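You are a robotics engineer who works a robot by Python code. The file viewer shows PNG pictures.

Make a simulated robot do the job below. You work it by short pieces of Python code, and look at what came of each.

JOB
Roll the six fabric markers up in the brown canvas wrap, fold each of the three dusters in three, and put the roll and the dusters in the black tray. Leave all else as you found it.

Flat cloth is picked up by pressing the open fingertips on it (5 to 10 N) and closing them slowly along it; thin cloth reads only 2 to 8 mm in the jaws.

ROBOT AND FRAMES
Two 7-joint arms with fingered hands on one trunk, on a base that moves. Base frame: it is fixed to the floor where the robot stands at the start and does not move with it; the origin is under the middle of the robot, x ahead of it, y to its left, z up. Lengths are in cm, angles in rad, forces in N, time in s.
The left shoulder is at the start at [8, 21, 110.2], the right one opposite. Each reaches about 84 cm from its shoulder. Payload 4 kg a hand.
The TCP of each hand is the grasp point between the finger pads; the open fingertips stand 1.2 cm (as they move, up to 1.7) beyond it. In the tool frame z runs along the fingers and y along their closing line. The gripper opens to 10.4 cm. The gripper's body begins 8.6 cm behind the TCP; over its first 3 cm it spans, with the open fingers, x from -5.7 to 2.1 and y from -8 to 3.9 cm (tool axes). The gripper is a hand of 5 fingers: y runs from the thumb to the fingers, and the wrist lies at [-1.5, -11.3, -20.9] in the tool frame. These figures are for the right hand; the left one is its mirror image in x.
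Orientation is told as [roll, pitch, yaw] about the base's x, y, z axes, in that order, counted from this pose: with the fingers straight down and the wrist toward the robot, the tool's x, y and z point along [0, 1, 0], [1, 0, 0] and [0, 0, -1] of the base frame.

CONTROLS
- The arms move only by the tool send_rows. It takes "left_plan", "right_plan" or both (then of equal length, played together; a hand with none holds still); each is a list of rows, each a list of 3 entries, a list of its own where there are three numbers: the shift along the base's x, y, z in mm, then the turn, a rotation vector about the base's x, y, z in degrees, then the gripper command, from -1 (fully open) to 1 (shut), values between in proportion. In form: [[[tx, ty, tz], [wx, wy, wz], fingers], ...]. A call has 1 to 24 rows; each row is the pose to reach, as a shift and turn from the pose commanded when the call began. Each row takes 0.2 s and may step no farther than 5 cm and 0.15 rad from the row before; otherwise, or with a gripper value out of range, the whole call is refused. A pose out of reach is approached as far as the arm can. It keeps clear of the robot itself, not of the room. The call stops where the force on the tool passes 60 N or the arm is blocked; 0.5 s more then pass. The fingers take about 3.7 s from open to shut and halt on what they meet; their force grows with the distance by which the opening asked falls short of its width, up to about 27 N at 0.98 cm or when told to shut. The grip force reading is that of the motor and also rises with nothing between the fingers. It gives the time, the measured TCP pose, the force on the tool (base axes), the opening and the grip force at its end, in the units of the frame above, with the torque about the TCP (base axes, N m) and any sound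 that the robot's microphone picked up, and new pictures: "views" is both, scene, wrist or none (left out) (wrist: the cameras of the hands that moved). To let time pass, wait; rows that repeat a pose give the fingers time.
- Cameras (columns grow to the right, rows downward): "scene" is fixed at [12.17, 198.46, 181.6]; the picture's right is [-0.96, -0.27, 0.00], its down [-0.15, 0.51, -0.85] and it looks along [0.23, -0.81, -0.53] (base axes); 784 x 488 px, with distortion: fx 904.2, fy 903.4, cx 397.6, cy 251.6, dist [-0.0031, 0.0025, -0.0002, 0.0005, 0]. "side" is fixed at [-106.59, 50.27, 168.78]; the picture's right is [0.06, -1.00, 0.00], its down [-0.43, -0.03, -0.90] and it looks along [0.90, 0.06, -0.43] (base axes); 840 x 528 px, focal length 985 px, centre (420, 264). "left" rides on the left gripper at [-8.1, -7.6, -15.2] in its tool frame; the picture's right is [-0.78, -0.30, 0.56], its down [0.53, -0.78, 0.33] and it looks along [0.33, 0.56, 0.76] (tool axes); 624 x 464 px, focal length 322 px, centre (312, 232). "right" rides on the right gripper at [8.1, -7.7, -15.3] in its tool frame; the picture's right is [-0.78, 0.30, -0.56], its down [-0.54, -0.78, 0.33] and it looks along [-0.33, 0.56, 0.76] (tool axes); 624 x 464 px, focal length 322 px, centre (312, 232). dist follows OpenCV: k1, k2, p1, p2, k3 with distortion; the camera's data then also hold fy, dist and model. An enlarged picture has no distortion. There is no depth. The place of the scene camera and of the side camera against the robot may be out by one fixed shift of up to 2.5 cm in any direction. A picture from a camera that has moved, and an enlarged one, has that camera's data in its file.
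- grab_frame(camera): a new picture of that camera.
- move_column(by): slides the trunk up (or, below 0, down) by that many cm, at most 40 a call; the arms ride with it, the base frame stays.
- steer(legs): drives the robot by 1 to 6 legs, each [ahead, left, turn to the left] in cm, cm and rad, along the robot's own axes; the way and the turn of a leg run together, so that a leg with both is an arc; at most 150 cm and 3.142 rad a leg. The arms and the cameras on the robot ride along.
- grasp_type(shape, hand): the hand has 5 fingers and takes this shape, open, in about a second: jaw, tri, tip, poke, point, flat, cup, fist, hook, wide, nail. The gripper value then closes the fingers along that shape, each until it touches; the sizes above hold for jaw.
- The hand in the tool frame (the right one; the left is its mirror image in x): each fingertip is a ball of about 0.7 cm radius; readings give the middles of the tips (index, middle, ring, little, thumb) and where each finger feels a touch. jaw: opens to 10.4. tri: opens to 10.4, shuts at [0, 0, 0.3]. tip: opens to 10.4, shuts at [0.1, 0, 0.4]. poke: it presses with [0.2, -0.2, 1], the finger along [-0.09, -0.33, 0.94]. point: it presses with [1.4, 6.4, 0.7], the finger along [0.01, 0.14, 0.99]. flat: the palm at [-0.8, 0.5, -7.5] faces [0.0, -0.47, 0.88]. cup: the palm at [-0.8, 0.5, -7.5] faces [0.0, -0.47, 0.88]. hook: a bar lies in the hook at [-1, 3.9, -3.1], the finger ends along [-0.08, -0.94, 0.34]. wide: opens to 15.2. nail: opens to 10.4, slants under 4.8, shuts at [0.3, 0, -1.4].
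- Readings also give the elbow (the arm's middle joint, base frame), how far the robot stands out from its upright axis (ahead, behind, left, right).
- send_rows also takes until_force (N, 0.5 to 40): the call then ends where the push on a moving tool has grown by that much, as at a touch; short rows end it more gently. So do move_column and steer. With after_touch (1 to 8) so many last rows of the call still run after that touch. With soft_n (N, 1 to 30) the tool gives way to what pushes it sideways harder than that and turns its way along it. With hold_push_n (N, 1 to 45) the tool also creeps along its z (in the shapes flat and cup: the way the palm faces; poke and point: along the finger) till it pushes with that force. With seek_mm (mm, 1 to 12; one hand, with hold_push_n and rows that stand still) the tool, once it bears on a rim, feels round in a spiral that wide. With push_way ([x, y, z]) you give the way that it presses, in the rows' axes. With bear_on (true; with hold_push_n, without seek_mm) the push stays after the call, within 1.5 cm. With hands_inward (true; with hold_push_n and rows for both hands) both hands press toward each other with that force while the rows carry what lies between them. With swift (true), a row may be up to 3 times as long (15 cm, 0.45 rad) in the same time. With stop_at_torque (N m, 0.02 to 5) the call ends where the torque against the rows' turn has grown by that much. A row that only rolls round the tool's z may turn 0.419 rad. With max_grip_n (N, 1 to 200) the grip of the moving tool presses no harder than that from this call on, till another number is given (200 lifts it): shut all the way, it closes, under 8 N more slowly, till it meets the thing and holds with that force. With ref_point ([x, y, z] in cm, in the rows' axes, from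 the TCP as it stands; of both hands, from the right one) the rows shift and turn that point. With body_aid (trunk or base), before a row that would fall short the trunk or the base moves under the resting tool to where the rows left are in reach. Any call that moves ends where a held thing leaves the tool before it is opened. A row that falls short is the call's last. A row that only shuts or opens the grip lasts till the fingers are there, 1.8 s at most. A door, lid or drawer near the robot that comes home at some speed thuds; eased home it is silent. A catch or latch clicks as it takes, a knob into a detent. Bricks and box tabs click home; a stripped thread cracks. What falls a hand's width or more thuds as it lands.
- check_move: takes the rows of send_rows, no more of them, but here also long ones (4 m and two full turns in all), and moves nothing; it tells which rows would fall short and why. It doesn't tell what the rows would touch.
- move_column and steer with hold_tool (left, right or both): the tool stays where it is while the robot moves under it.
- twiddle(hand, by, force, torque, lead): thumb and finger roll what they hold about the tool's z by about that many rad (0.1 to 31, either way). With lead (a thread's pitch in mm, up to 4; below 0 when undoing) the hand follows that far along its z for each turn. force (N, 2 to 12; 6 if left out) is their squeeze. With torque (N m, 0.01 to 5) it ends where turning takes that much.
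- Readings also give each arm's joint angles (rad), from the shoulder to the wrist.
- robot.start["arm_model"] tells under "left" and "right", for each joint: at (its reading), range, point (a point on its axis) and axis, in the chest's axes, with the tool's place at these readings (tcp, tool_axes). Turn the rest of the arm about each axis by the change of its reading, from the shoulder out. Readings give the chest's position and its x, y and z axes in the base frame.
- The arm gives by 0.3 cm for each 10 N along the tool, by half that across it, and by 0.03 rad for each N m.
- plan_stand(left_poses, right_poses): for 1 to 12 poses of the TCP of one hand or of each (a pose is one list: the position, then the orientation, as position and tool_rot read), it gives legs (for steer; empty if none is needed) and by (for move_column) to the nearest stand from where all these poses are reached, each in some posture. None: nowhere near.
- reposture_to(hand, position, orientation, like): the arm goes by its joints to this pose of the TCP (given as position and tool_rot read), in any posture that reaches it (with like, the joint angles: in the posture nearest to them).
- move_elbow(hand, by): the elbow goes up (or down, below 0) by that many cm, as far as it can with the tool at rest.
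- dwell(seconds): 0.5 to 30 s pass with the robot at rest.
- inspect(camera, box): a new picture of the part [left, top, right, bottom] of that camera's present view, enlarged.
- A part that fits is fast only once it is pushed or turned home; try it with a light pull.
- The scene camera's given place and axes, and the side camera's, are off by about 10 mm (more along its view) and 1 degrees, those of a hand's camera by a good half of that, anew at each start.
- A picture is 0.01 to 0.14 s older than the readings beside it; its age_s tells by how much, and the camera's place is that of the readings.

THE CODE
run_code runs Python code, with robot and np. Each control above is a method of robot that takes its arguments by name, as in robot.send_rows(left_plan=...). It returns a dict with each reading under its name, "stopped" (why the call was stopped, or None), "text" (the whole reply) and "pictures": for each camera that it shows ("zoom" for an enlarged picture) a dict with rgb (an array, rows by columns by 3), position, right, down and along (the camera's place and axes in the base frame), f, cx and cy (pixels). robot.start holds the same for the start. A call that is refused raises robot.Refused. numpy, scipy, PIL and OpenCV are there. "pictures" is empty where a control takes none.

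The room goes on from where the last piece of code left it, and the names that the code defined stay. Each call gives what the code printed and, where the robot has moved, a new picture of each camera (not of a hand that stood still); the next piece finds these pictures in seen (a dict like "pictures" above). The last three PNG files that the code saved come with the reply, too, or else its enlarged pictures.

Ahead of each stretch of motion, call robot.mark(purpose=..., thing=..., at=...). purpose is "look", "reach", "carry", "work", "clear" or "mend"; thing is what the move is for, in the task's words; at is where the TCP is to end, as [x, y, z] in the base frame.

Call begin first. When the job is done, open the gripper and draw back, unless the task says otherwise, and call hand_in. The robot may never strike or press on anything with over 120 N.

Request:
begin()

```text
The code runs in /workdir/runs/start0.
t: 0.0
left_position: [23.11, 66.29, 99.51]
left_tool_rot: [-0.002, 0.002, 0.0]
left_wrist_force: [0.0, 0.0, 0.0]
left_wrist_torque: [0.0, 0.0, 0.0]
left_finger_gap: 10.35
left_grip_force: 0.1
left_shape: jaw
left_fingertips: [[-0.65, 5.8, 0.26], [1.09, 5.93, 0.38], [2.79, 6.06, 0.0], [4.32, 5.69, -1.87], [0.07, -5.89, 0.17]]
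left_joint angles: [1.73, 1.257, -0.431, 1.169, 1.21, -1.951, -0.829]
left_elbow: [2.7, 48.5, 99.2]
right_position: [42.73, 2.87, 91.74]
right_tool_rot: [0.0, 0.0, 0.0]
right_wrist_force: [0.0, 0.0, 0.0]
right_wrist_torque: [0.0, 0.0, 0.0]
right_finger_gap: 10.37
right_grip_force: 0.1
right_shape: jaw
right_fingertips: [[0.59, 5.75, 0.3], [-1.15, 5.85, 0.43], [-2.85, 5.9, -0.11], [-4.26, 5.69, -1.87], [-0.02, -5.92, 0.16]]
right_joint angles: [-1.393, 0.916, 0.817, 1.88, -0.972, -1.702, 0.031]
right_elbow: [10.6, 1.9, 90.8]
trunk travel left (down, up): [-47.7, 36.3]
robot x, y, heading: [0.6, 0.06, 0.001]
stands out: [50.0, 27.0, 73.0, 29.0]
chest position: [0.13, 0.26, 110.17]
chest axes: [[1.0, 0.0, -0.0012], [0.0, 1.0, -0.0024], [0.0012, 0.0024, 1.0]]
at 0 s; pictures: scene, right, left, side
```

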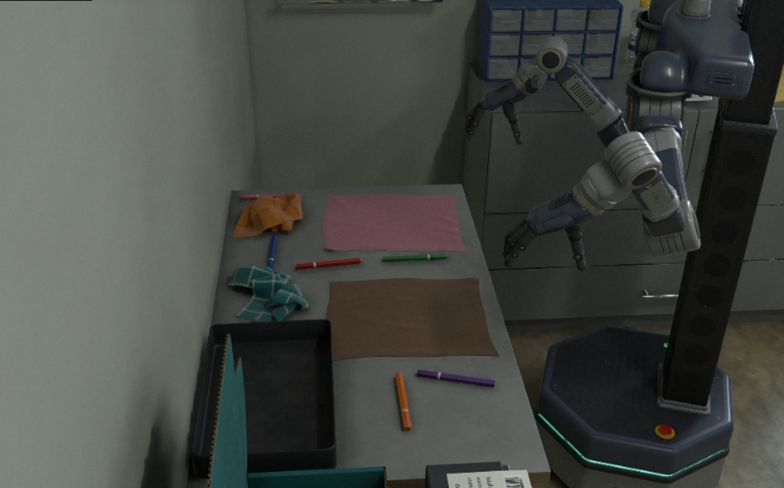

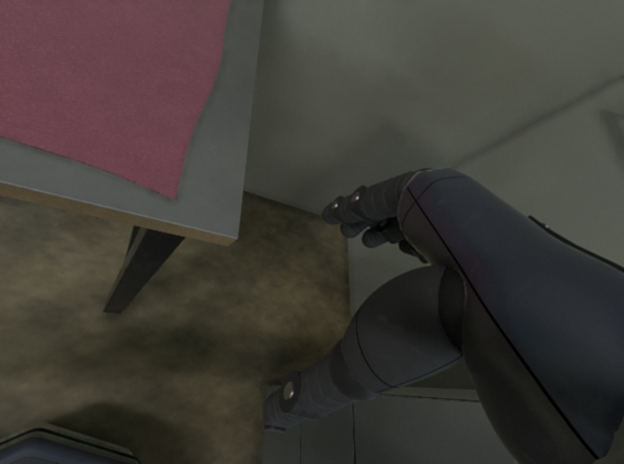

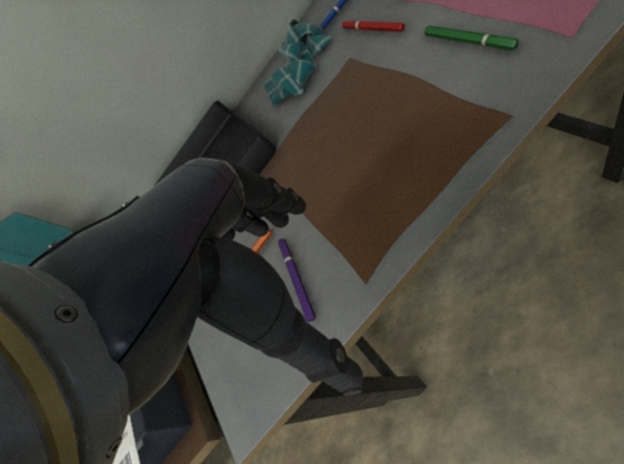

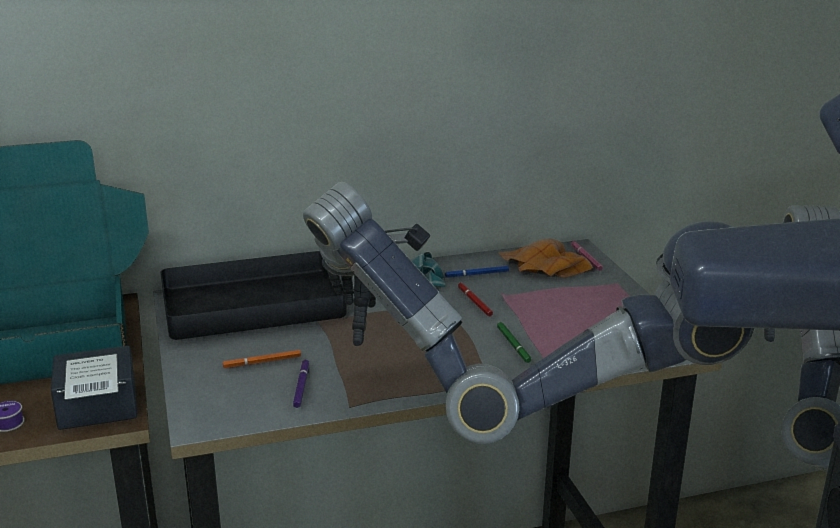

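```python
import numpy as np, json
from PIL import Image
print(robot.start.keys())
for k,v in robot.start['pictures'].items():
    print(k,{a:b for a,b in v.items() if a!='rgb'})
print(robot.start['arm_model'])
Z={}
Z['s1']=robot.inspect(camera='scene',box=[210,170,490,345])['pictures']['zoom']
Z['s2']=robot.inspect(camera='scene',box=[180,270,560,488])['pictures']['zoom']
Z['s3']=robot.inspect(camera='side',box=[400,210,720,410])['pictures']['zoom']
print({a:b for a,b in Z['s1'].items() if a!='rgb'}, Z['s1']['rgb'].shape)
```

```text
dict_keys(['stopped', 'text', 't', 'left_position', 'left_tool_rot', 'left_wrist_force', 'left_wrist_torque', 'left_finger_gap', 'left_grip_force', 'left_shape', 'left_fingertips', 'left_joint angles', 'left_elbow', 'right_position', 'right_tool_rot', 'right_wrist_force', 'right_wrist_torque', 'right_finger_gap', 'right_grip_force', 'right_shape', 'right_fingertips', 'right_joint angles', 'right_elbow', 'trunk travel left (down, up)', 'robot x, y, heading', 'stands out', 'chest position', 'chest axes', 'pictures', 'arm_model'])
scene {'position': array([ 12.17, 198.46, 181.6 ]), 'right': array([-0.962 , -0.2731,  0.    ]), 'down': array([-0.1459,  0.5139, -0.8453]), 'along': array([ 0.2308, -0.8132, -0.5342]), 'f': 904.2, 'cx': 397.6, 'cy': 251.6, 'fy': 903.4, 'dist': array([-0.0031,  0.0025, -0.0002,  0.0005,  0.    ]), 'model': 'radial', 'age_s': 0.03}
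right {'position': array([ 35.02,  10.94, 106.98]), 'right': array([ 0.2973, -0.7755,  0.5569]), 'down': array([-0.7765, -0.5358, -0.3315]), 'along': array([ 0.5554, -0.3339, -0.7616]), 'f': 322.4, 'cx': 312.0, 'cy': 232.0, 'age_s': 0.038}
left {'position': array([ 15.51,  58.18, 114.72]), 'right': array([-0.2969, -0.7774, -0.5545]), 'down': array([-0.7782,  0.5335, -0.3313]), 'along': array([ 0.5534,  0.3331, -0.7634]), 'f': 322.4, 'cx': 312.0, 'cy': 232.0, 'age_s': 0.035}
side {'position': array([-106.59,   50.27,  168.78]), 'right': array([ 0.0609, -0.9981,  0.    ]), 'down': array([-0.4267, -0.026 , -0.904 ]), 'along': array([ 0.9023,  0.055 , -0.4275]), 'f': 985.3, 'cx': 420.0, 'cy': 264.0, 'age_s': 0.027}
{'left': {'at': [1.73049, 1.25611, -0.43022, 1.16885, 1.20969, -1.95058, -0.82851], 'range': [[-1.8675, 1.8675], [-1.15192, 2.16421], [-2.56563, 2.56563], [0.03491, 2.56563], [-2.86234, 2.86234], [-2.00713, 2.00713], [-3.00197, 3.00197]], 'point': [[7.86, 20.72, 7.07], [7.87, 20.74, 0.07], [6.51, 29.19, -2.7], [2.61, 48.24, -10.89], [5.84, 53.33, -3.15], [11.51, 67.25, 10.64], [15.73, 67.26, 5.06]], 'axis': [[-0.0012, -0.0024, 1.0], [0.9873, 0.159, 0.0016], [0.1508, -0.9395, 0.3074], [0.9183, 0.018, -0.3955], [-0.2779, -0.6823, -0.6762], [0.5882, -0.6774, 0.4418], [-0.6023, -0.0024, 0.7982]], 'slides': [False, False, False, False, False, False, False], 'tcp': [22.87, 65.81, -10.28], 'tool_axes': [[0.0001, 1.0, 0.0031], [1.0, -0.0001, 0.0006], [0.0006, 0.0031, -1.0]]}, 'right': {'at': [-1.39207, 0.91595, 0.81751, 1.87902, -0.97197, -1.70205, 0.03194], 'range': [[-1.8675, 1.8675], [-1.15192, 2.16421], [-2.56563, 2.56563], [0.03491, 2.56563], [-2.86234, 2.86234], [-2.00713, 2.00713], [-3.00197, 3.00197]], 'point': [[7.86, -21.28, 6.97], [7.87, -21.26, -0.03], [9.14,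 -14.22, -5.49], [10.54, 1.64, -19.33], [16.61, 0.25, -11.76], [31.11, 0.84, 2.58], [35.34, 0.86, -3.0]], 'axis': [[0.0012, 0.0024, -1.0], [0.9841, -0.1777, 0.0008], [0.1417, 0.782, -0.607], [0.5949, -0.5573, -0.5792], [0.7109, 0.0286, 0.7027], [0.0256, -0.9996, 0.0148], [0.6038, 0.0036, -0.7971]], 'slides': [False, False, False, False, False, False, False], 'tcp': [42.51, 2.43, -18.31], 'tool_axes': [[-0.0001, 1.0, 0.0045], [1.0, 0.0001, 0.0025], [0.0025, 0.0045, -1.0]]}}
{'position': array([ 12.17, 198.46, 181.6 ]), 'right': array([-0.962 , -0.2731,  0.    ]), 'down': array([-0.1459,  0.5139, -0.8453]), 'along': array([ 0.2308, -0.8132, -0.5342]), 'f': 2520.3, 'cx': 524.8, 'cy': 227.7, 'age_s': 0.03} (488, 784, 3)
at 0 s; pictures: 002_zoom.png, 003_zoom.png, 004_zoom.png
```

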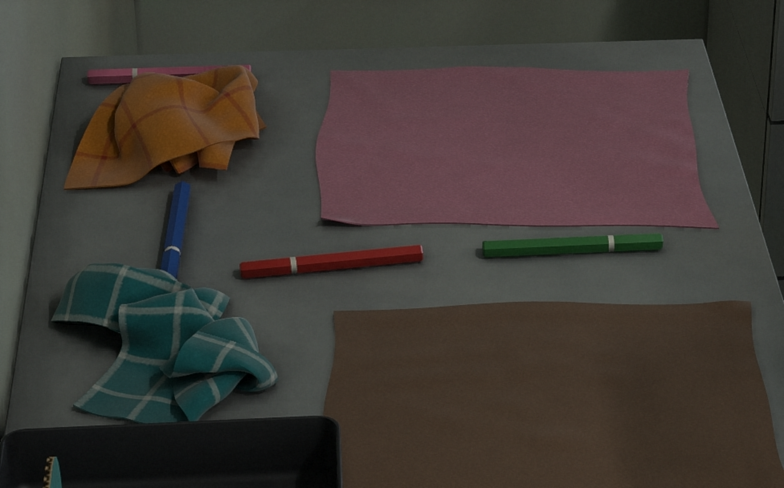

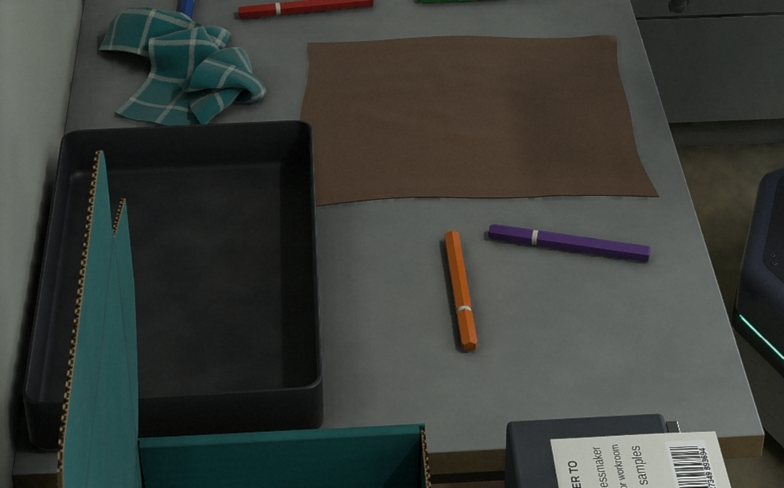

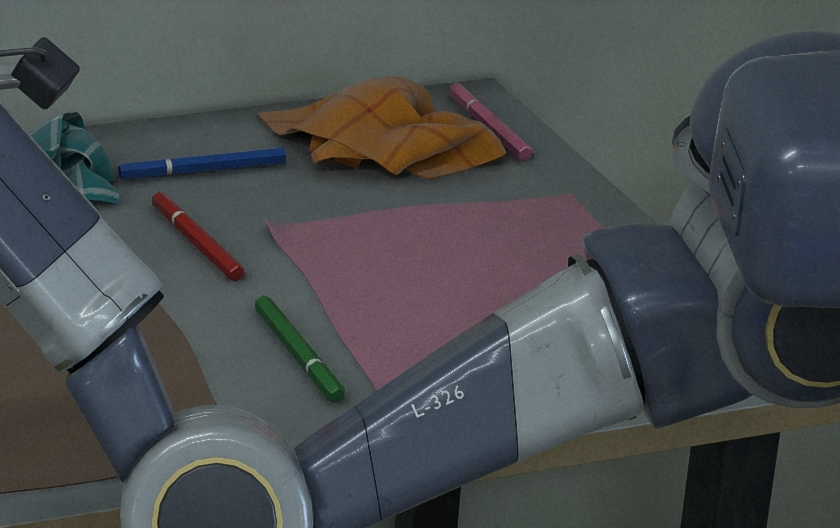

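```python
import cv2
P0=robot.start['pictures']
def ray(c,u,v):
    fy=c.get('fy',c['f'])
    x=(u-c['cx'])/c['f']; y=(v-c['cy'])/fy
    if 'dist' in c:
        K=np.array([[c['f'],0,c['cx']],[0,fy,c['cy']],[0,0,1]])
        x,y=cv2.undistortPoints(np.array([[[u,v]]],float),K,np.array(c['dist']))[0,0]
    d=np.array(c['along'])+x*np.array(c['right'])+y*np.array(c['down'])
    return np.array(c['position'],float),d/np.linalg.norm(d)
def onz(c,u,v,z):
    o,d=ray(c,u,v); return o+d*(z-o[2])/d[2]
def proj(c,p):
    q=np.array(p,float)-c['position']; 
    z=q@c['along']
    return np.array([c['cx']+c['f']*(q@c['right'])/z, c['cy']+c.get('fy',c['f'])*(q@c['down'])/z])
def tri(obs):
    A=np.zeros((3,3));b=np.zeros(3);R=[]
    for c,u,v in obs:
        o,d=ray(c,u,v);M=np.eye(3)-np.outer(d,d);A+=M;b+=M@o;R.append((o,M))
    p=np.linalg.solve(A,b)
    return p,[round(float(np.linalg.norm(M@(p-o))),2) for o,M in R]
np.set_printoptions(precision=2,suppress=True,linewidth=150)
S,D,L,Rr=P0['scene'],P0['side'],P0['left'],P0['right']
print('wrap near-left',tri([(S,498,355),(D,351,406),(L,367,284)]))
print('wrap near-right',tri([(Z['s2'],616,36),(L,513,117)]))
print('wrap far-right',tri([(Z['s2'],308,43),(L,351,58)]))
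print('green a',tri([(Z['s1'],483,248),(Z['s3'],262,301),(L,426,31)]))
print('green b',tri([(Z['s1'],662,242),(Z['s3'],337,395),(L,517,44)]))
print('red a',tri([(Z['s1'],241,270),(Z['s3'],157,197),(L,343,25)]))
print('red b',tri([(Z['s1'],423,253),(Z['s3'],238,274),(L,404,27)]))
print('purple a',tri([(Z['s2'],489,232),(D,306,361),(L,282,241)]))
print('purple b',tri([(Z['s2'],650,254),(D,297,405),(L,310,319)]))
print('pink corner',tri([(Z['s1'],689,71),(Rr,176,198)]))
print('pink corner',tri([(Z['s1'],718,227),(L,574,36)]))
print('table corner',tri([(Z['s1'],703,40),(Rr,238,238)]))
print('table corner far',tri([(Z['s1'],62,58),(Z['s3'],494,78)]))
print('table corner nl',tri([(Z['s2'],763,435),(D,172,447),(L,236,464)]))
Z['s4']=robot.inspect(camera='side',box=[130,230,450,450])['pictures']['zoom']
Z['l1']=robot.inspect(camera='left',box=[230,0,624,330])['pictures']['zoom']
Z['s5']=robot.inspect(camera='scene',box=[220,180,340,255])['pictures']['zoom']
```

```text
wrap near-left (array([30.11, 69.8 , 78.01]), [0.35, 0.39, 0.57])
wrap near-right (array([38.61, 45.88, 78.29]), [0.56, 0.56])
wrap far-right (array([67.34, 55.59, 78.32]), [0.33, 0.33])
green a (array([59.17, 45.16, 78.6 ]), [0.22, 0.53, 0.72])
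green b (array([46.61, 40.04, 78.33]), [0.4, 0.53, 0.89])
red a (array([75.45, 53.18, 78.68]), [0.08, 0.53, 0.6])
red b (array([63.37, 46.81, 78.5 ]), [0.23, 0.52, 0.73])
purple a (array([42.79, 79.33, 78.65]), [0.34, 0.4, 0.62])
purple b (array([29.24, 78.61, 78.61]), [0.56, 0.54, 0.88])
pink corner (array([50.44, 12.45, 77.83]), [0.09, 0.09])
pink corner (array([43.06, 36.21, 78.29]), [0.59, 0.59])
table corner (array([50.71,  5.43, 77.16]), [0.05, 0.05])
table corner far (array([103.34,  24.12,  77.02]), [0.24, 0.24])
table corner nl (array([17.35, 96.14, 77.94]), [0.63, 0.5, 0.84])
at 0 s; pictures: 005_zoom.png, 006_zoom.png, 007_zoom.png
```

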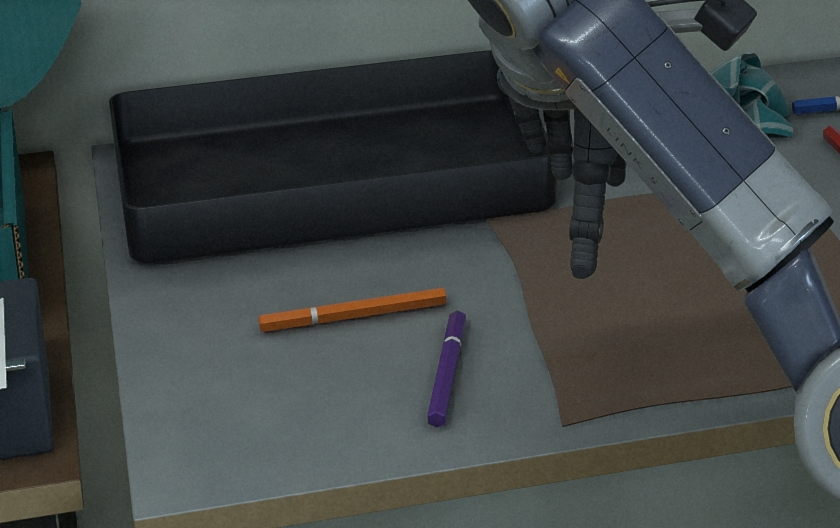

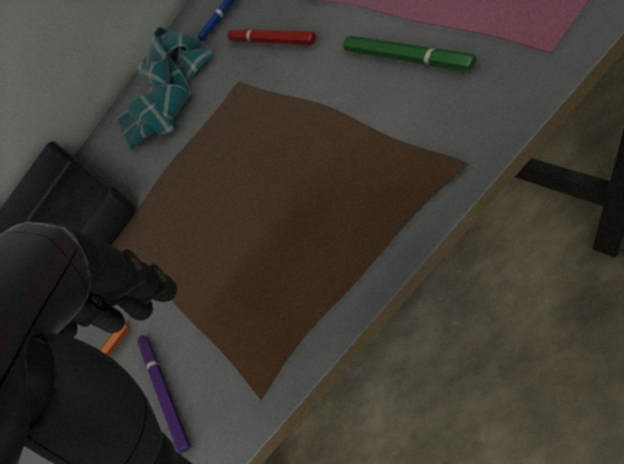

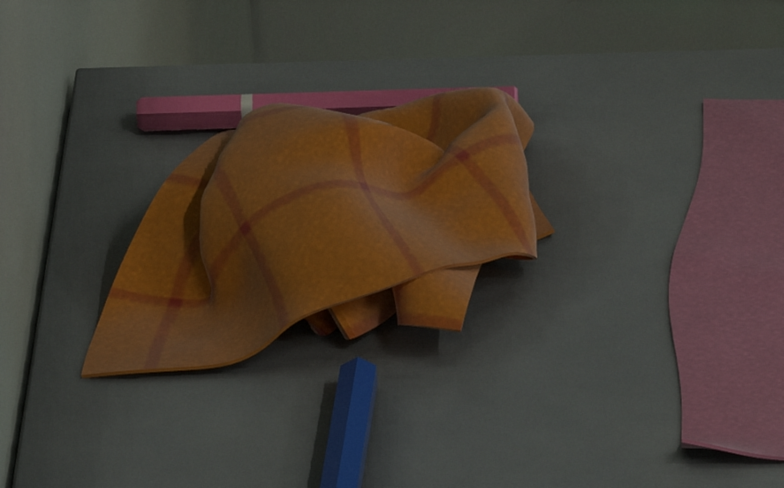

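```python
from scipy.spatial.transform import Rotation as Rot
def Rtool(rot):
    B=np.array([[0,1,0],[1,0,0],[0,0,-1.]]).T
    return Rot.from_euler('xyz',rot).as_matrix()@B
st=robot.start
tips={}
for h in ['left','right']:
    R=Rtool(st[h+'_tool_rot']); tips[h]=np.array(st[h+'_position'])+np.array(st[h+'_fingertips'])@R.T
    print(tips[h])
Z['a']=robot.inspect(camera='scene',box=[480,200,610,281])['pictures']['zoom']
Z['b']=robot.inspect(camera='scene',box=[440,85,570,166])['pictures']['zoom']
Z['c']=robot.inspect(camera='side',box=[290,270,430,358])['pictures']['zoom']
def draw(c,pts,name,col=(255,0,0)):
    im=c['rgb'].copy()
    im=np.clip(im.astype(float)*1.6,0,255).astype(np.uint8)
    for p in pts:
        u,v=proj(c,p); cv2.circle(im,(int(round(u)),int(round(v))),3,col,1)
    Image.fromarray(im).save(name)
draw(Z['a'],tips['left'],'a.png');draw(Z['b'],tips['right'],'b.png');draw(Z['c'],tips['left'],'c.png')
for k,h in [('a','left'),('b','right'),('c','left')]:
    print([proj(Z[k],p) for p in tips[h]])
```

```text
[[ 28.91  65.64  99.24]
 [ 29.04  67.38  99.12]
 [ 29.17  69.08  99.49]
 [ 28.8   70.61 101.36]
 [ 17.22  66.36  99.35]]
[[48.48  3.46 91.44]
 [48.58  1.72 91.31]
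 [48.63  0.02 91.85]
 [48.42 -1.39 93.61]
 [36.81  2.85 91.58]]
[array([208.96, 273.27]), array([193.82, 307.48]), array([179.81, 326.56]), array([187.86, 300.15]), array([619.04, 343.2 ])]
[array([209.18, 262.45]), array([215.48, 247.54]), array([223.49, 217.95]), array([237.81, 164.03]), array([505.44, 287.03])]
[array([505.82, 143.75]), array([439.56, 143.87]), array([374.45, 126.82]), array([311.31,  66.85]), array([426.04, 359.36])]
at 0 s; pictures: a.png, b.png, c.png
```

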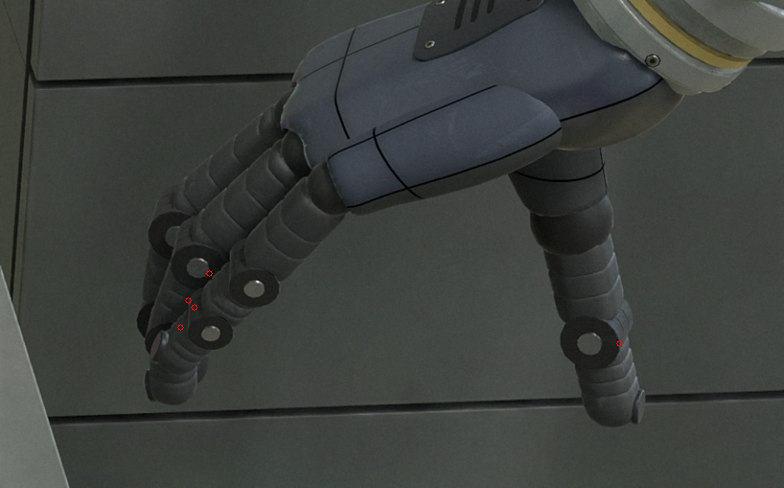

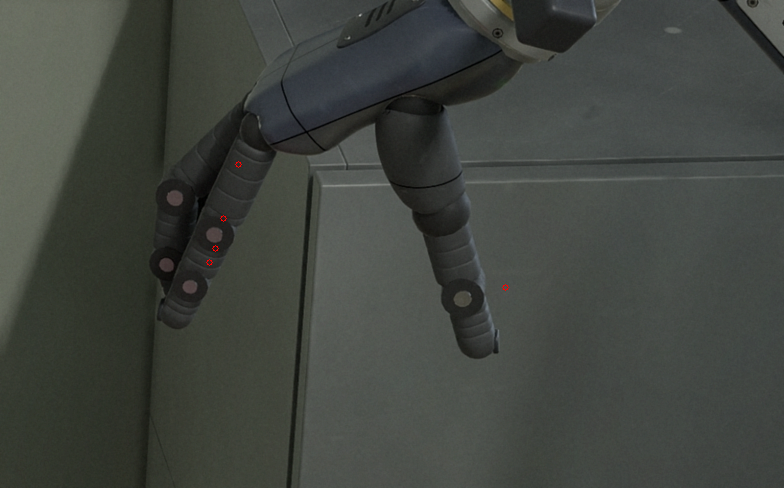

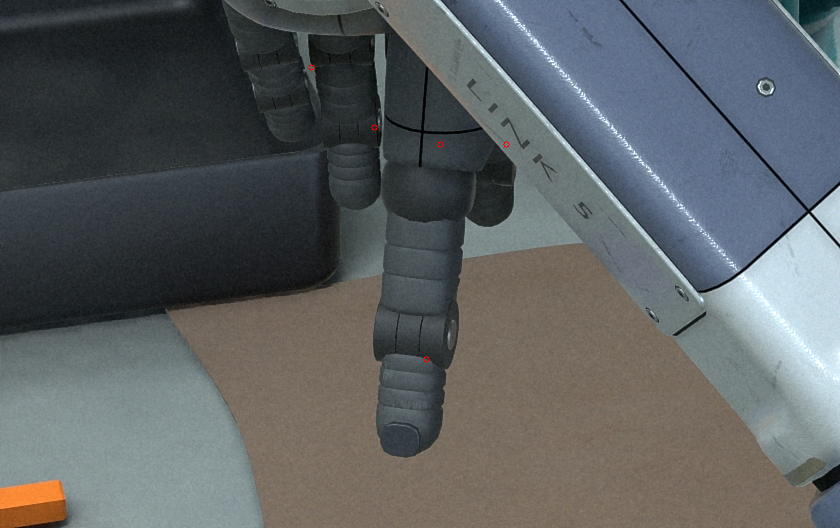

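```python
from scipy.optimize import least_squares
def corr(c,x):
    # x: 3 shift (cm), 3 rot (rad) in camera axes
    M=np.array([c['right'],c['down'],c['along']]).T
    U,_,Vt=np.linalg.svd(M);M=U@Vt
    M2=M@Rot.from_rotvec(x[3:]).as_matrix()
    d=dict(c);d['position']=np.array(c['position'])+M@x[:3];d['right'],d['down'],d['along']=M2.T
    return d
camof={id(S):'scene',id(D):'side',id(L):'left',id(Rr):'right'}
for k in ['s1','s2','s5','a','b']:camof[id(Z[k])]='scene'
for k in ['s3','s4','c']:camof[id(Z[k])]='side'
camof[id(Z['l1'])]='left'
s1,s2,s3,s4,s5,l1=[Z[k] for k in ['s1','s2','s3','s4','s5','l1']]
# feature: (height above table or None, obs)
F=[(0.1,[(s2,658,196),(s4,562,426),(l1,261,400)]),
(0.1,[(s2,616,36),(l1,468,162)]),
(0.1,[(s2,308,43),(l1,240,82)]),
(0.7,[(s1,483,248),(s3,262,301),(l1,345,44)]),
(0.7,[(s1,662,242),(s3,337,395),(l1,474,61)]),
(0.7,[(s1,241,270),(s3,157,197),(l1,229,35)]),
(0.7,[(s1,423,253),(s3,238,274),(l1,314,38)]),
(0.7,[(s2,489,232),(s4,457,316),(l1,143,339)]),
(0.7,[(s2,650,254),(s4,437,420),(l1,182,446)]),
(0.7,[(s2,452,235),(s4,445,296)]),
(0.7,[(s2,469,346),(s4,261,324)]),
(0.1,[(s1,689,71),(Rr,176,198)]),
(0.1,[(s1,718,227),(l1,553,52)]),
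(0.1,[(s1,331,71),(s3,571,194)]),
(0.0,[(s1,703,40),(Rr,238,238)]),
(0.0,[(s1,62,58),(s3,494,78)]),
(0.0,[(s2,763,435),(s4,134,520),(L,236,464)]),
(None,[(s5,81,376),(s3,258,113)]),
(0.7,[(s5,138,114),(s3,455,89)]),
(0.7,[(s1,183,187),(s3,285,156)]),
]
K=[(tips['left'][4],Z['a'],609,402),(tips['left'][2],Z['a'],170,382),(tips['right'][4],Z['b'],477,340),(tips['right'][0],Z['b'],176,313),
(tips['left'][4],Z['c'],408,428),(tips['left'][2],Z['c'],353,186),(tips['left'][3],Z['c'],293,120),(tips['left'][0],Z['c'],490,203),
(tips['left'][4],L,347,379),(tips['right'][4],Rr,278,417)]
for k in K[-2:]:print(proj(k[1],k[0]))
names=['scene','side','left','right']
def res(x):
    C={n:x[6*i:6*i+6] for i,n in enumerate(names)};zt=x[24];X=x[25:].reshape(-1,3);r=[]
    for n in names:
        sp,sr=(1.5,0.017) if n in('scene','side') else (0.4,0.01)
        r+=list(C[n][:3]/sp)+list(C[n][3:]/sr)
    for (h,ob),p in zip(F,X):
        if h is not None:r.append((p[2]-zt-h)/0.12)
        for c,u,v in ob:r+=list((proj(corr(c,C[camof[id(c)]]),p)-[u,v])/1.5)
    for p,c,u,v in K[:-2]:r+=list((proj(corr(c,C[camof[id(c)]]),p)-[u,v])/5)
    return np.array(r)
x0=np.r_[np.zeros(24),77.8,np.concatenate([tri(ob)[0] for h,ob in F])]
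sol=least_squares(res,x0,loss='soft_l1');x=sol.x
print(x[:24].reshape(4,6)*[1,1,1,57.3,57.3,57.3],x[24],np.abs(sol.fun).max(),np.sqrt((sol.fun**2).mean()))
print(x[25:].reshape(-1,3))
CC={n:x[6*i:6*i+6].copy() for i,n in enumerate(names)};ZT=x[24]
Z['lt']=robot.inspect(camera='left',box=[260,320,420,440])['pictures']['zoom']
Z['rt']=robot.inspect(camera='right',box=[210,340,370,460])['pictures']['zoom']
draw(corr(Z['lt'],CC['left']),tips['left'],'a.png');draw(corr(Z['rt'],CC['right']),tips['right'],'b.png')
```

```text
[346.65 402.06]
[275.   400.26]
[[-2.02 -0.24  0.96  0.47  0.89 -0.22]
 [ 0.45 -0.56  1.9   0.36 -0.05 -0.18]
 [ 0.    0.72 -1.66  0.3  -0.39  0.2 ]
 [-0.01  0.01  0.04  0.01  0.01 -0.06]] 79.96562002588291 4.151994277639328 0.5519093535568647
[[ 29.21  69.63  80.08]
 [ 37.64  45.68  80.08]
 [ 66.19  55.37  80.05]
 [ 58.01  45.12  80.71]
 [ 45.39  40.15  80.65]
 [ 74.26  52.98  80.72]
 [ 62.17  46.77  80.65]
 [ 42.04  78.96  80.65]
 [ 28.62  78.06  80.65]
 [ 44.93  80.32  80.68]
 [ 40.15  92.88  80.65]
 [ 49.28  12.29  80.1 ]
 [ 41.87  36.21  80.07]
 [ 78.32  20.85  80.1 ]
 [ 49.32   5.94  79.93]
 [101.13  24.74  79.94]
 [ 16.95  95.38  79.96]
 [ 91.92  45.04  80.14]
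 [ 97.08  28.42  80.63]
 [ 82.77  42.97  80.64]]
at 0 s; pictures: a.png, b.png
```

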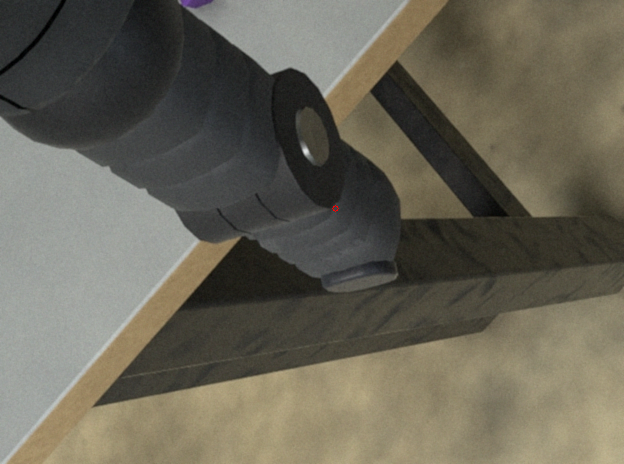

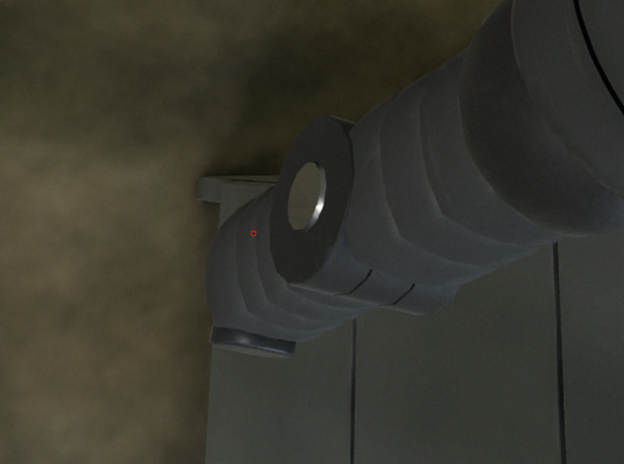

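```python
camof[id(Z['lt'])]='left';camof[id(Z['rt'])]='right'
K2=K[:-2]+[(tips['left'][4],Z['lt'],358,238),(tips['right'][4],Z['rt'],254,288)]
def res(x):
    C={n:x[6*i:6*i+6] for i,n in enumerate(names)};zt=x[24];X=x[25:].reshape(-1,3);r=[]
    for n in names:
        sp,sr=(np.array([1.5,1.5,2.]),0.014) if n in('scene','side') else (np.array([.5,.5,.9]),0.009)
        r+=list(C[n][:3]/sp)+list(C[n][3:]/sr)
    for (h,ob),p in zip(F,X):
        if h is not None:r.append((p[2]-zt-h)/0.12)
        for c,u,v in ob:r+=list((proj(corr(c,C[camof[id(c)]]),p)-[u,v])/1.5)
    for p,c,u,v in K2:r+=list((proj(corr(c,C[camof[id(c)]]),p)-[u,v])/6)
    return np.array(r)
sol=least_squares(res,x);x=sol.x
print(x[:24].reshape(4,6)*[1,1,1,57.3,57.3,57.3],x[24],np.abs(sol.fun).max(),np.sqrt((sol.fun**2).mean()))
XX=x[25:].reshape(-1,3)
CC={n:x[6*i:6*i+6].copy() for i,n in enumerate(names)};ZT=x[24]
d=XX[16]-XX[14];TH=np.arctan2(-d[0],d[1]);print(np.degrees(TH))
RT=Rot.from_euler('z',TH).as_matrix()
def T2B(p):return RT@np.array(p,float)
def B2T(p):return RT.T@np.array(p,float)
print(XX@RT)
def ortho(c,ur=(44,108),vr=(-16,90),z=None,s=10,gain=1.7,grid=5,name='o.png',pts=()):
    z=ZT if z is None else z
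    us=np.arange(ur[1],ur[0],-1/s);vs=np.arange(vr[1],vr[0],-1/s)
    V,U=np.meshgrid(vs,us);Pt=np.stack([U,V,np.full_like(U,z)],-1)@RT.T-c['position']
    zz=Pt@c['along'];zz=np.where(zz>0.1,zz,np.nan)
    mx=(c['cx']+c['f']*(Pt@c['right'])/zz);my=(c['cy']+c.get('fy',c['f'])*(Pt@c['down'])/zz)
    im=cv2.remap(np.ascontiguousarray(c['rgb']),np.nan_to_num(mx,nan=-9).astype(np.float32),np.nan_to_num(my,nan=-9).astype(np.float32),cv2.INTER_CUBIC)
    im=np.clip(im*gain,0,255).astype(np.uint8);ov=im.copy()
    if grid:
        for u in np.arange(np.ceil(ur[0]/grid)*grid,ur[1],grid):
            y=int(round((ur[1]-u)*s));cv2.line(ov,(0,y),(im.shape[1],y),(255,255,255),1)
        for v in np.arange(np.ceil(vr[0]/grid)*grid,vr[1],grid):
            xx=int(round((vr[1]-v)*s));cv2.line(ov,(xx,0),(xx,im.shape[0]),(255,255,255),1)
        im=cv2.addWeighted(im,.8,ov,.2,0)
        for u in np.arange(np.ceil(ur[0]/grid)*grid,ur[1],grid):cv2.putText(im,'%g'%u,(0,int((ur[1]-u)*s)+4),0,.4,(255,255,0),1)
        for v in np.arange(np.ceil(vr[0]/grid)*grid,vr[1],grid):cv2.putText(im,'%g'%v,(int((vr[1]-v)*s)-8,10),0,.4,(255,255,0),1)
    for p in pts:cv2.circle(im,(int(round((vr[1]-p[1])*s)),int(round((ur[1]-p[0])*s))),3,(255,0,0),1)
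    if name:Image.fromarray(im).save(name)
    return im
def zoom(cam,box):return corr(robot.inspect(camera=cam,box=box)['pictures']['zoom'],CC[cam])
def grab(cam):return corr(robot.grab_frame(camera=cam)['pictures'][cam],CC[cam])
c=zoom('scene',[130,170,640,488]);ortho(c,name='o.png')
c=zoom('side',[130,200,730,528]);ortho(c,name='o2.png')
c=zoom('scene',[210,245,340,330]);Image.fromarray(np.clip(c['rgb']*1.7,0,255).astype(np.uint8)).save('a.png')
```

```text
[[-1.86 -0.18  1.48  0.51  0.82 -0.12]
 [-0.05 -0.37  2.49  0.43  0.13 -0.17]
 [-0.33  0.41 -1.49  0.16 -0.01  0.29]
 [-0.09 -0.17  0.89  0.01 -0.16 -0.17]] 80.01403191172388 1.7799054093961786 0.5015234421976057
19.887427391196074
[[ 51.31  55.45  80.13]
 [ 51.09  30.09  80.14]
 [ 81.09  29.47  80.1 ]
 [ 69.96  22.65  80.76]
 [ 56.46  22.27  80.69]
 [ 87.86  24.45  80.77]
 [ 74.42  22.77  80.7 ]
 [ 66.47  59.8   80.69]
 [ 53.64  63.55  80.7 ]
 [ 69.64  60.11  80.73]
 [ 69.42  73.5   80.7 ]
 [ 50.63  -5.33  80.13]
 [ 51.82  19.74  80.12]
 [ 80.78  -7.11  80.15]
 [ 48.55 -11.17  79.99]
 [103.52 -11.29  80.  ]
 [ 48.55  83.76  80.  ]
 [101.76  10.93  80.21]
 [100.96  -6.45  80.69]
 [ 92.47  12.13  80.7 ]]
at 0 s; pictures: o.png, o2.png, a.png
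```

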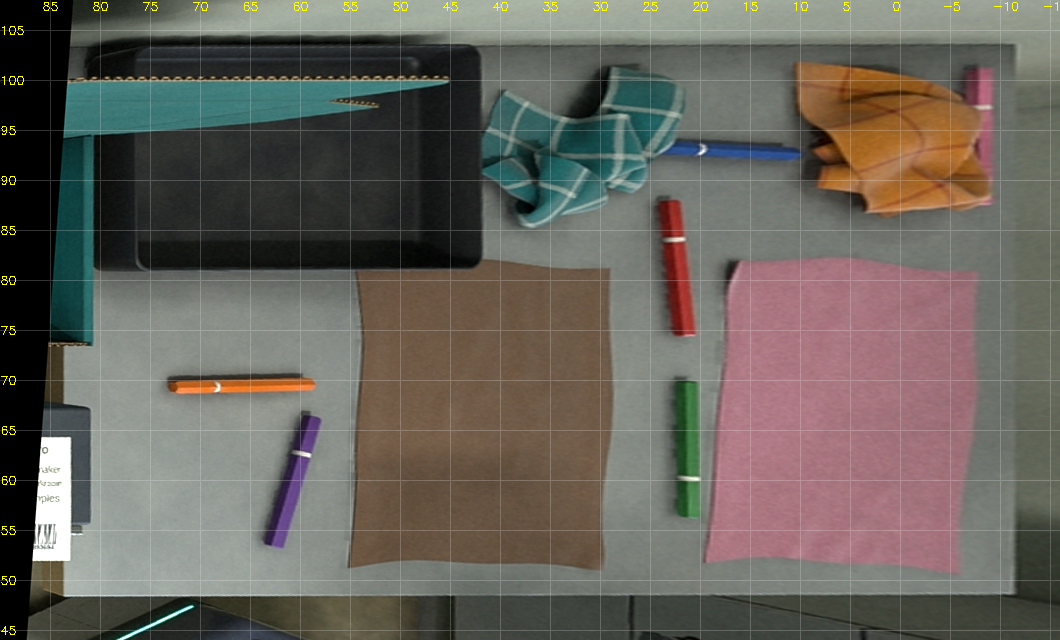

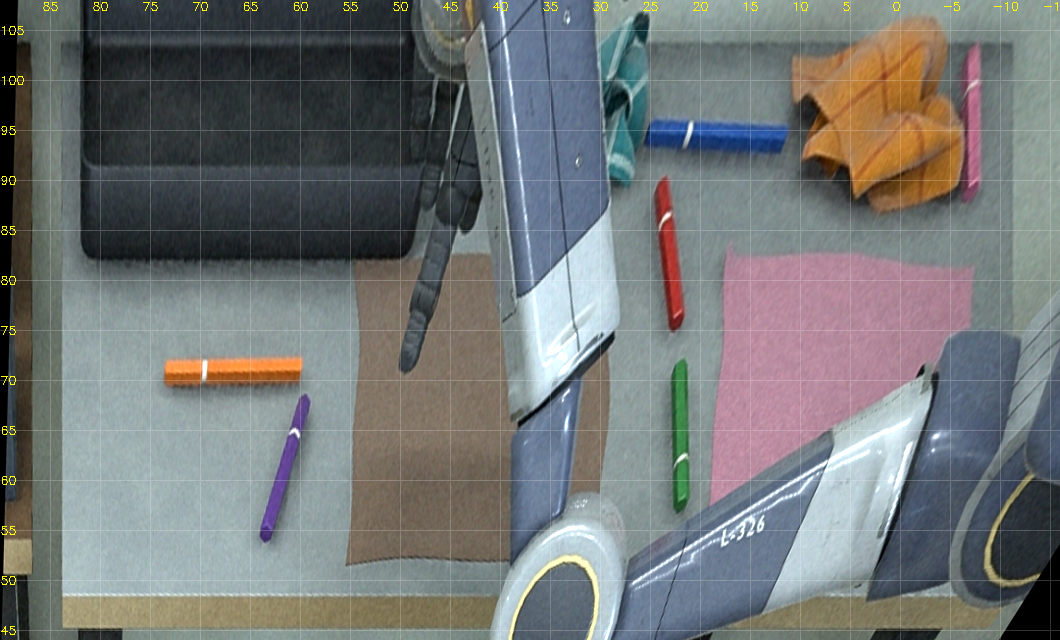

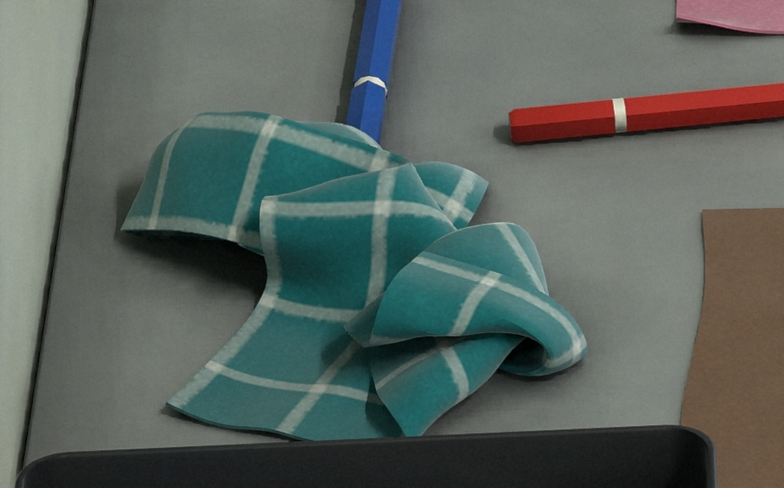

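```python
def save(c,name,gain=1.7):Image.fromarray(np.clip(c['rgb']*gain,0,255).astype(np.uint8)).save(name)
c1=zoom('side',[555,230,625,274]);save(c1,'a.png')
c2=zoom('side',[215,335,335,410]);save(c2,'b.png')
c3=grab('side');save(c3,'c.png',2.2)
# table legs: bottoms hidden, so use front plane guess
for (u,v) in [(186,470),(215,470),(662,385),(695,385)]:
    o,d=ray(c3,u,v);o=B2T(o);d=B2T(d)
    print([ (o+d*(uu-o[0])/d[0]) for uu in (51,54)])
AM=robot.start['arm_model']
def fk(h,q):
    m=AM[h];R=np.eye(3);t=np.zeros(3);pts=[];axs=[]
    for i in range(7):
        p=np.array(m['point'][i]);a=np.array(m['axis'][i]);a=a/np.linalg.norm(a)
        pts.append(R@p+t);axs.append(R@a)
        Ri=Rot.from_rotvec(a*(q[i]-m['at'][i])).as_matrix()
        t=R@(p-Ri@p)+t;R=R@Ri
    return R@np.array(m['tcp'])+t,R@np.array(m['tool_axes']).T,np.array(pts),np.array(axs)
for h in ['left','right']:
    p,R,pts,axs=fk(h,AM[h]['at']);print(p,R.T@(pts[5]-p),R.T@axs[6])
    p,R,pts,axs=fk(h,np.zeros(7));print(pts,axs,p)
```

```text
[array([51.  , 81.93, 73.52]), array([54.  , 81.91, 71.37])]
[array([51.  , 77.51, 72.6 ]), array([54.  , 77.39, 70.43])]
[array([51.  , -1.34, 74.75]), array([54.  , -3.26, 72.62])]
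[array([51.  , -8.13, 73.57]), array([ 54.  , -10.2 ,  71.42])]
[ 22.87  65.81 -10.28] [  1.5  -11.35 -20.92] [ 0.  -0.6 -0.8]
[[  7.86  20.72   7.07]
 [  7.87  20.73   0.07]
 [  7.88  20.76  -8.93]
 [  5.9   20.81 -29.93]
 [  7.91  20.83 -39.53]
 [  7.93  20.88 -59.93]
 [  7.94  20.89 -66.93]] [[-0. -0.  1.]
 [-0. -1. -0.]
 [-0. -0.  1.]
 [-0. -1. -0.]
 [-0. -0.  1.]
 [ 0. -1. -0.]
 [-0. -0.  1.]] [  4.42  19.43 -83.48]
[ 42.51   2.43 -18.31] [ -1.49 -11.35 -20.93] [-0.   0.6  0.8]
[[  7.86 -21.28   6.97]
 [  7.87 -21.26  -0.03]
 [  7.89 -21.24  -9.03]
 [  5.91 -21.2  -30.03]
 [  7.93 -21.17 -39.63]
 [  7.96 -21.12 -60.03]
 [  7.97 -21.11 -67.03]] [[ 0.  0. -1.]
 [ 0. -1. -0.]
 [ 0.  0. -1.]
 [ 0. -1. -0.]
 [ 0.  0. -1.]
 [-0. -1. -0.]
 [ 0.  0. -1.]] [  4.46 -19.57 -83.57]
at 0 s; pictures: a.png, b.png, c.png
```

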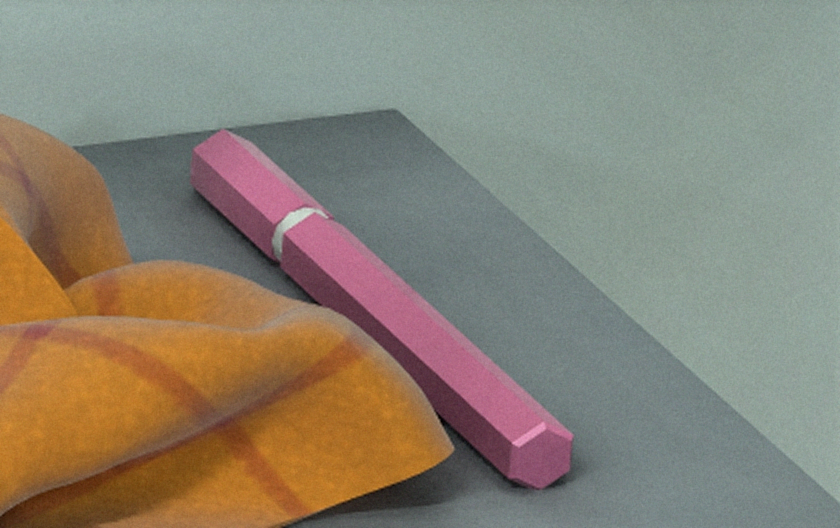

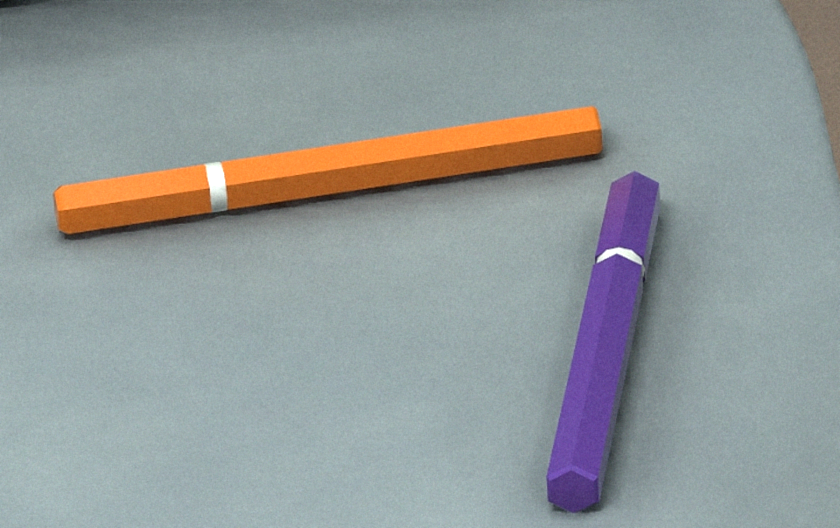

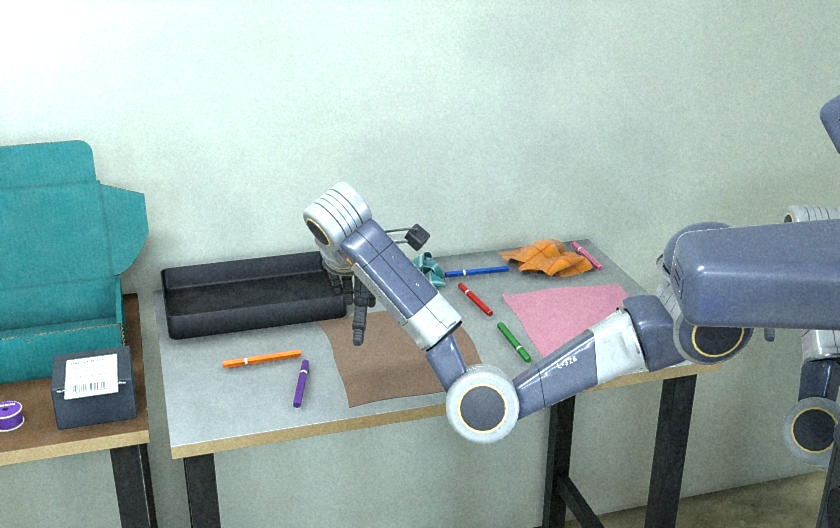

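```python
B0=np.array([[0,1,0],[1,0,0],[0,0,-1.]]).T
def ori(yaw=0,phi=0,rho=0):
    # table-frame orientation: yaw about z, phi>0 fingertips point toward hand's forward, rho>0 fingertips point to hand's left
    return (Rot.from_euler('z',yaw,degrees=True)*Rot.from_euler('y',-phi,degrees=True)*Rot.from_euler('x',rho,degrees=True)).as_matrix()@B0
def Rz(a):c,s=np.cos(a),np.sin(a);return np.array([[c,-s,0],[s,c,0],[0,0,1]])
def Ry(a):c,s=np.cos(a),np.sin(a);return np.array([[c,0,s],[0,1,0],[-s,0,c]])
# analytic IK (spherical shoulder and wrist, 2 cm elbow offset)
ZERO={h:fk(h,np.zeros(7)) for h in ['left','right']}
def ik_all(h,p,R,n=72):
    sg=1 if h=='left' else -1
    p0,R0,pts0,_=ZERO[h];Sh=pts0[1];W=p+R@(R0.T@(pts0[5]-p0));d=W-Sh;D_=np.linalg.norm(d)
    l=np.hypot(30,2);al=np.arctan2(2,30)
    if D_>2*l*np.cos(al+0.0175):return [],D_
    half=np.arccos(D_/(2*l));q4=2*half-2*al
    w0=np.array([-2,0,-30.])+Ry(-q4)@np.array([2,0,-30.]);a0=w0/np.linalg.norm(w0);y0=np.array([0,1.,0]);F0=np.array([a0,y0,np.cross(a0,y0)]).T
    a=d/D_;e1=np.cross([0,0,1],a);e1/=np.linalg.norm(e1);e2=np.cross(a,e1);out=[];rg=np.array(AM[h]['range'])
    for ps in np.linspace(-np.pi,np.pi,n,endpoint=False):
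        y=np.cos(ps)*e1+np.sin(ps)*e2;R3=np.array([a,y,np.cross(a,y)]).T@F0.T
        A=Rot.from_matrix(R3).as_euler('ZYZ');Rw=(R3@Ry(-q4)).T@R@R0.T;Bw=Rot.from_matrix(Rw).as_euler('ZYZ')
        wr=lambda t:(t+np.pi)%(2*np.pi)-np.pi
        for s in [A,np.array([wr(A[0]+np.pi),-A[1],wr(A[2]+np.pi)])]:
            for w in [Bw,np.array([wr(Bw[0]+np.pi),-Bw[1],wr(Bw[2]+np.pi)])]:
                q=np.array([sg*s[0],-s[1],sg*s[2],q4,sg*w[0],-w[1],sg*w[2]])
                mg=np.minimum(q-rg[:,0],rg[:,1]-q);mg[3]+=0.3
                if mg.min()>0:out.append((mg.min(),np.degrees(ps),q,Sh+R3@np.array([-2,0,-30.])))
    return out,D_
import warnings;warnings.filterwarnings('ignore')
p,R,_,_=fk('right',AM['right']['at']);o,D_=ik_all('right',p,R)
b=min(o,key=lambda t:np.abs(t[2]-AM['right']['at']).sum());print(b,fk('right',b[2])[0],p)
def test(stand,h,p,R):
    u0,v0,zc,hd=stand;Rc=Rz(np.radians(hd))
    o,D_=ik_all(h,Rc.T@(np.array(p)-[u0,v0,zc]),Rc.T@R,36)
    o=[t for t in o if t[2][5]<0 and t[2][1]>0 and t[3][2]+zc>92 and (t[3][1]*(1 if h=='left' else -1)>12 or t[3][0]>25)]
    if not o:return 'D%.0f NO'%D_
    b=max(o,key=lambda t:t[0]);return 'D%.0f m%.2f sw%d ez%.0f'%(D_,b[0],b[1],b[3][2]+zc)
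poses=[('left','orange',[69.5,66.8,81.2],ori(0)),('left','purple',[60,61.7,81.2],ori(-106)),('left','purple+',[60,61.7,81.2],ori(74)),
('right','green',[63.2,22.4,81.2],ori(91)),('right','red',[81.1,23.6,81.2],ori(97)),('right','red-',[81.1,23.6,81.2],ori(-83)),('right','blue',[92.8,18.9,81.2],ori(0)),('right','blue15',[92.8,18.9,81.2],ori(0,15)),
('right','pink',[95,-6.6,81.2],ori(90)),('right','pink-',[95,-6.6,81.2],ori(-90)),('right','pink-r',[95,-6.6,81.2],ori(-90,0,25)),
('right','place',[62,42.5,82],ori(0)),('left','place',[62,42.5,82],ori(0)),('left','roll+',[62,42.5,83],ori(0,45)),('left','roll-',[66,42.5,83],ori(0,-55)),('right','roll+',[62,42.5,83],ori(0,45)),('right','roll-',[66,42.5,83],ori(0,-55)),
('left','edge',[52,52,81],ori(0)),('right','edge',[52,33,81],ori(0))]
stands=[(20,25,122,0),(24,25,122,0),(27,25,122,0),(20,32,125,0),(14,40,125,0)]
for h,n,p,R in poses:print(h[0],n.ljust(8),' | '.join(test(s,h,p,R).ljust(22) for s in stands))
```

```text
(np.float64(0.29754275954310927), np.float64(34.999999999999986), array([-1.39,  0.91,  0.81,  1.88, -0.97, -1.71,  0.04]), array([ 10.67,   1.51, -19.46])) [ 42.5    2.42 -18.23] [ 42.51   2.43 -18.31]
l orange   D43 m0.78 sw9 ez94     | D40 m0.73 sw9 ez93     | D38 m0.64 sw0 ez92     | D41 m0.89 sw9 ez96     | D44 m0.97 sw20 ez97   
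l purple   D49 m0.61 sw99 ez115   | D47 m0.55 sw99 ez115   | D44 m0.45 sw99 ez115   | D47 m0.69 sw90 ez114   | D50 m0.74 sw90 ez114  
l purple+  D34 m0.65 sw-20 ez93   | D31 m0.40 sw-90 ez112  | D29 m0.38 sw80 ez109   | D36 m0.43 sw0 ez95     | D42 m0.44 sw99 ez117  
r green    D43 m0.93 sw-60 ez103  | D39 m0.92 sw-60 ez102  | D37 m0.86 sw-49 ez99   | D44 m0.89 sw-60 ez105  | D49 m0.87 sw-80 ez111 
r red      D60 NO                 | D56 m0.84 sw-80 ez110  | D54 m0.94 sw-80 ez110  | D61 NO                 | D66 NO                
r red-     D62 NO                 | D59 m0.49 sw90 ez112   | D57 m0.41 sw109 ez115  | D60 NO                 | D63 NO                
r blue     D59 m0.56 sw-110 ez114 | D55 m0.95 sw-80 ez110  | D52 m1.09 sw69 ez107   | D59 m0.58 sw-110 ez116 | D64 NO                
r blue15   D56 m0.91 sw-80 ez108  | D52 m1.17 sw-60 ez104  | D50 m1.28 sw9 ez96     | D56 m0.90 sw-80 ez110  | D61 NO                
r pink     D75 NO                 | D71 NO                 | D68 NO                 | D78 NO                 | D86 NO                
r pink-    D69 NO                 | D65 NO                 | D62 NO                 | D70 NO                 | D76 NO                
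r pink-r   D61 NO                 | D57 m0.73 sw-70 ez108  | D55 m0.98 sw40 ez102   | D63 NO                 | D69 NO                
r place    D48 m0.66 sw-90 ez112  | D46 m0.60 sw-100 ez116 | D45 m0.59 sw-100 ez116 | D44 m0.67 sw0 ez96     | D43 m0.82 sw9 ez96    
l place    D30 m0.54 sw59 ez102   | D27 m0.37 sw59 ez103   | D25 m0.23 sw59 ez104   | D33 m0.61 sw29 ez98    | D40 m0.82 sw-10 ez96  
l roll+    D34 NO                 | D33 NO                 | D33 NO                 | D38 NO                 | D43 m0.46 sw40 ez98   
l roll-    D52 m0.55 sw99 ez116   | D48 m0.59 sw99 ez116   | D45 m0.61 sw99 ez116   | D54 m0.61 sw99 ez117   | D61 NO                
r roll+    D51 m0.66 sw-10 ez94   | D50 m0.56 sw-10 ez93   | D49 m0.48 sw-10 ez93   | D48 m0.72 sw-10 ez95   | D45 m1.00 sw-10 ez95  
r roll-    D64 NO                 | D61 NO                 | D59 m0.57 sw-110 ez115 | D61 NO                 | D63 NO                
l edge     D25 m0.13 sw-90 ez112  | D23 m0.02 sw-80 ez110  | D22 NO                 | D26 m0.02 sw69 ez109   | D31 m0.34 sw49 ez103  
r edge     D37 m0.45 sw-90 ez112  | D35 m0.42 sw-100 ez115 | D35 m0.41 sw-100 ez115 | D34 m0.50 sw-20 ez96   | D32 m0.48 sw-40 ez100
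at 0 s; pictures: none, as the robot has not moved
```

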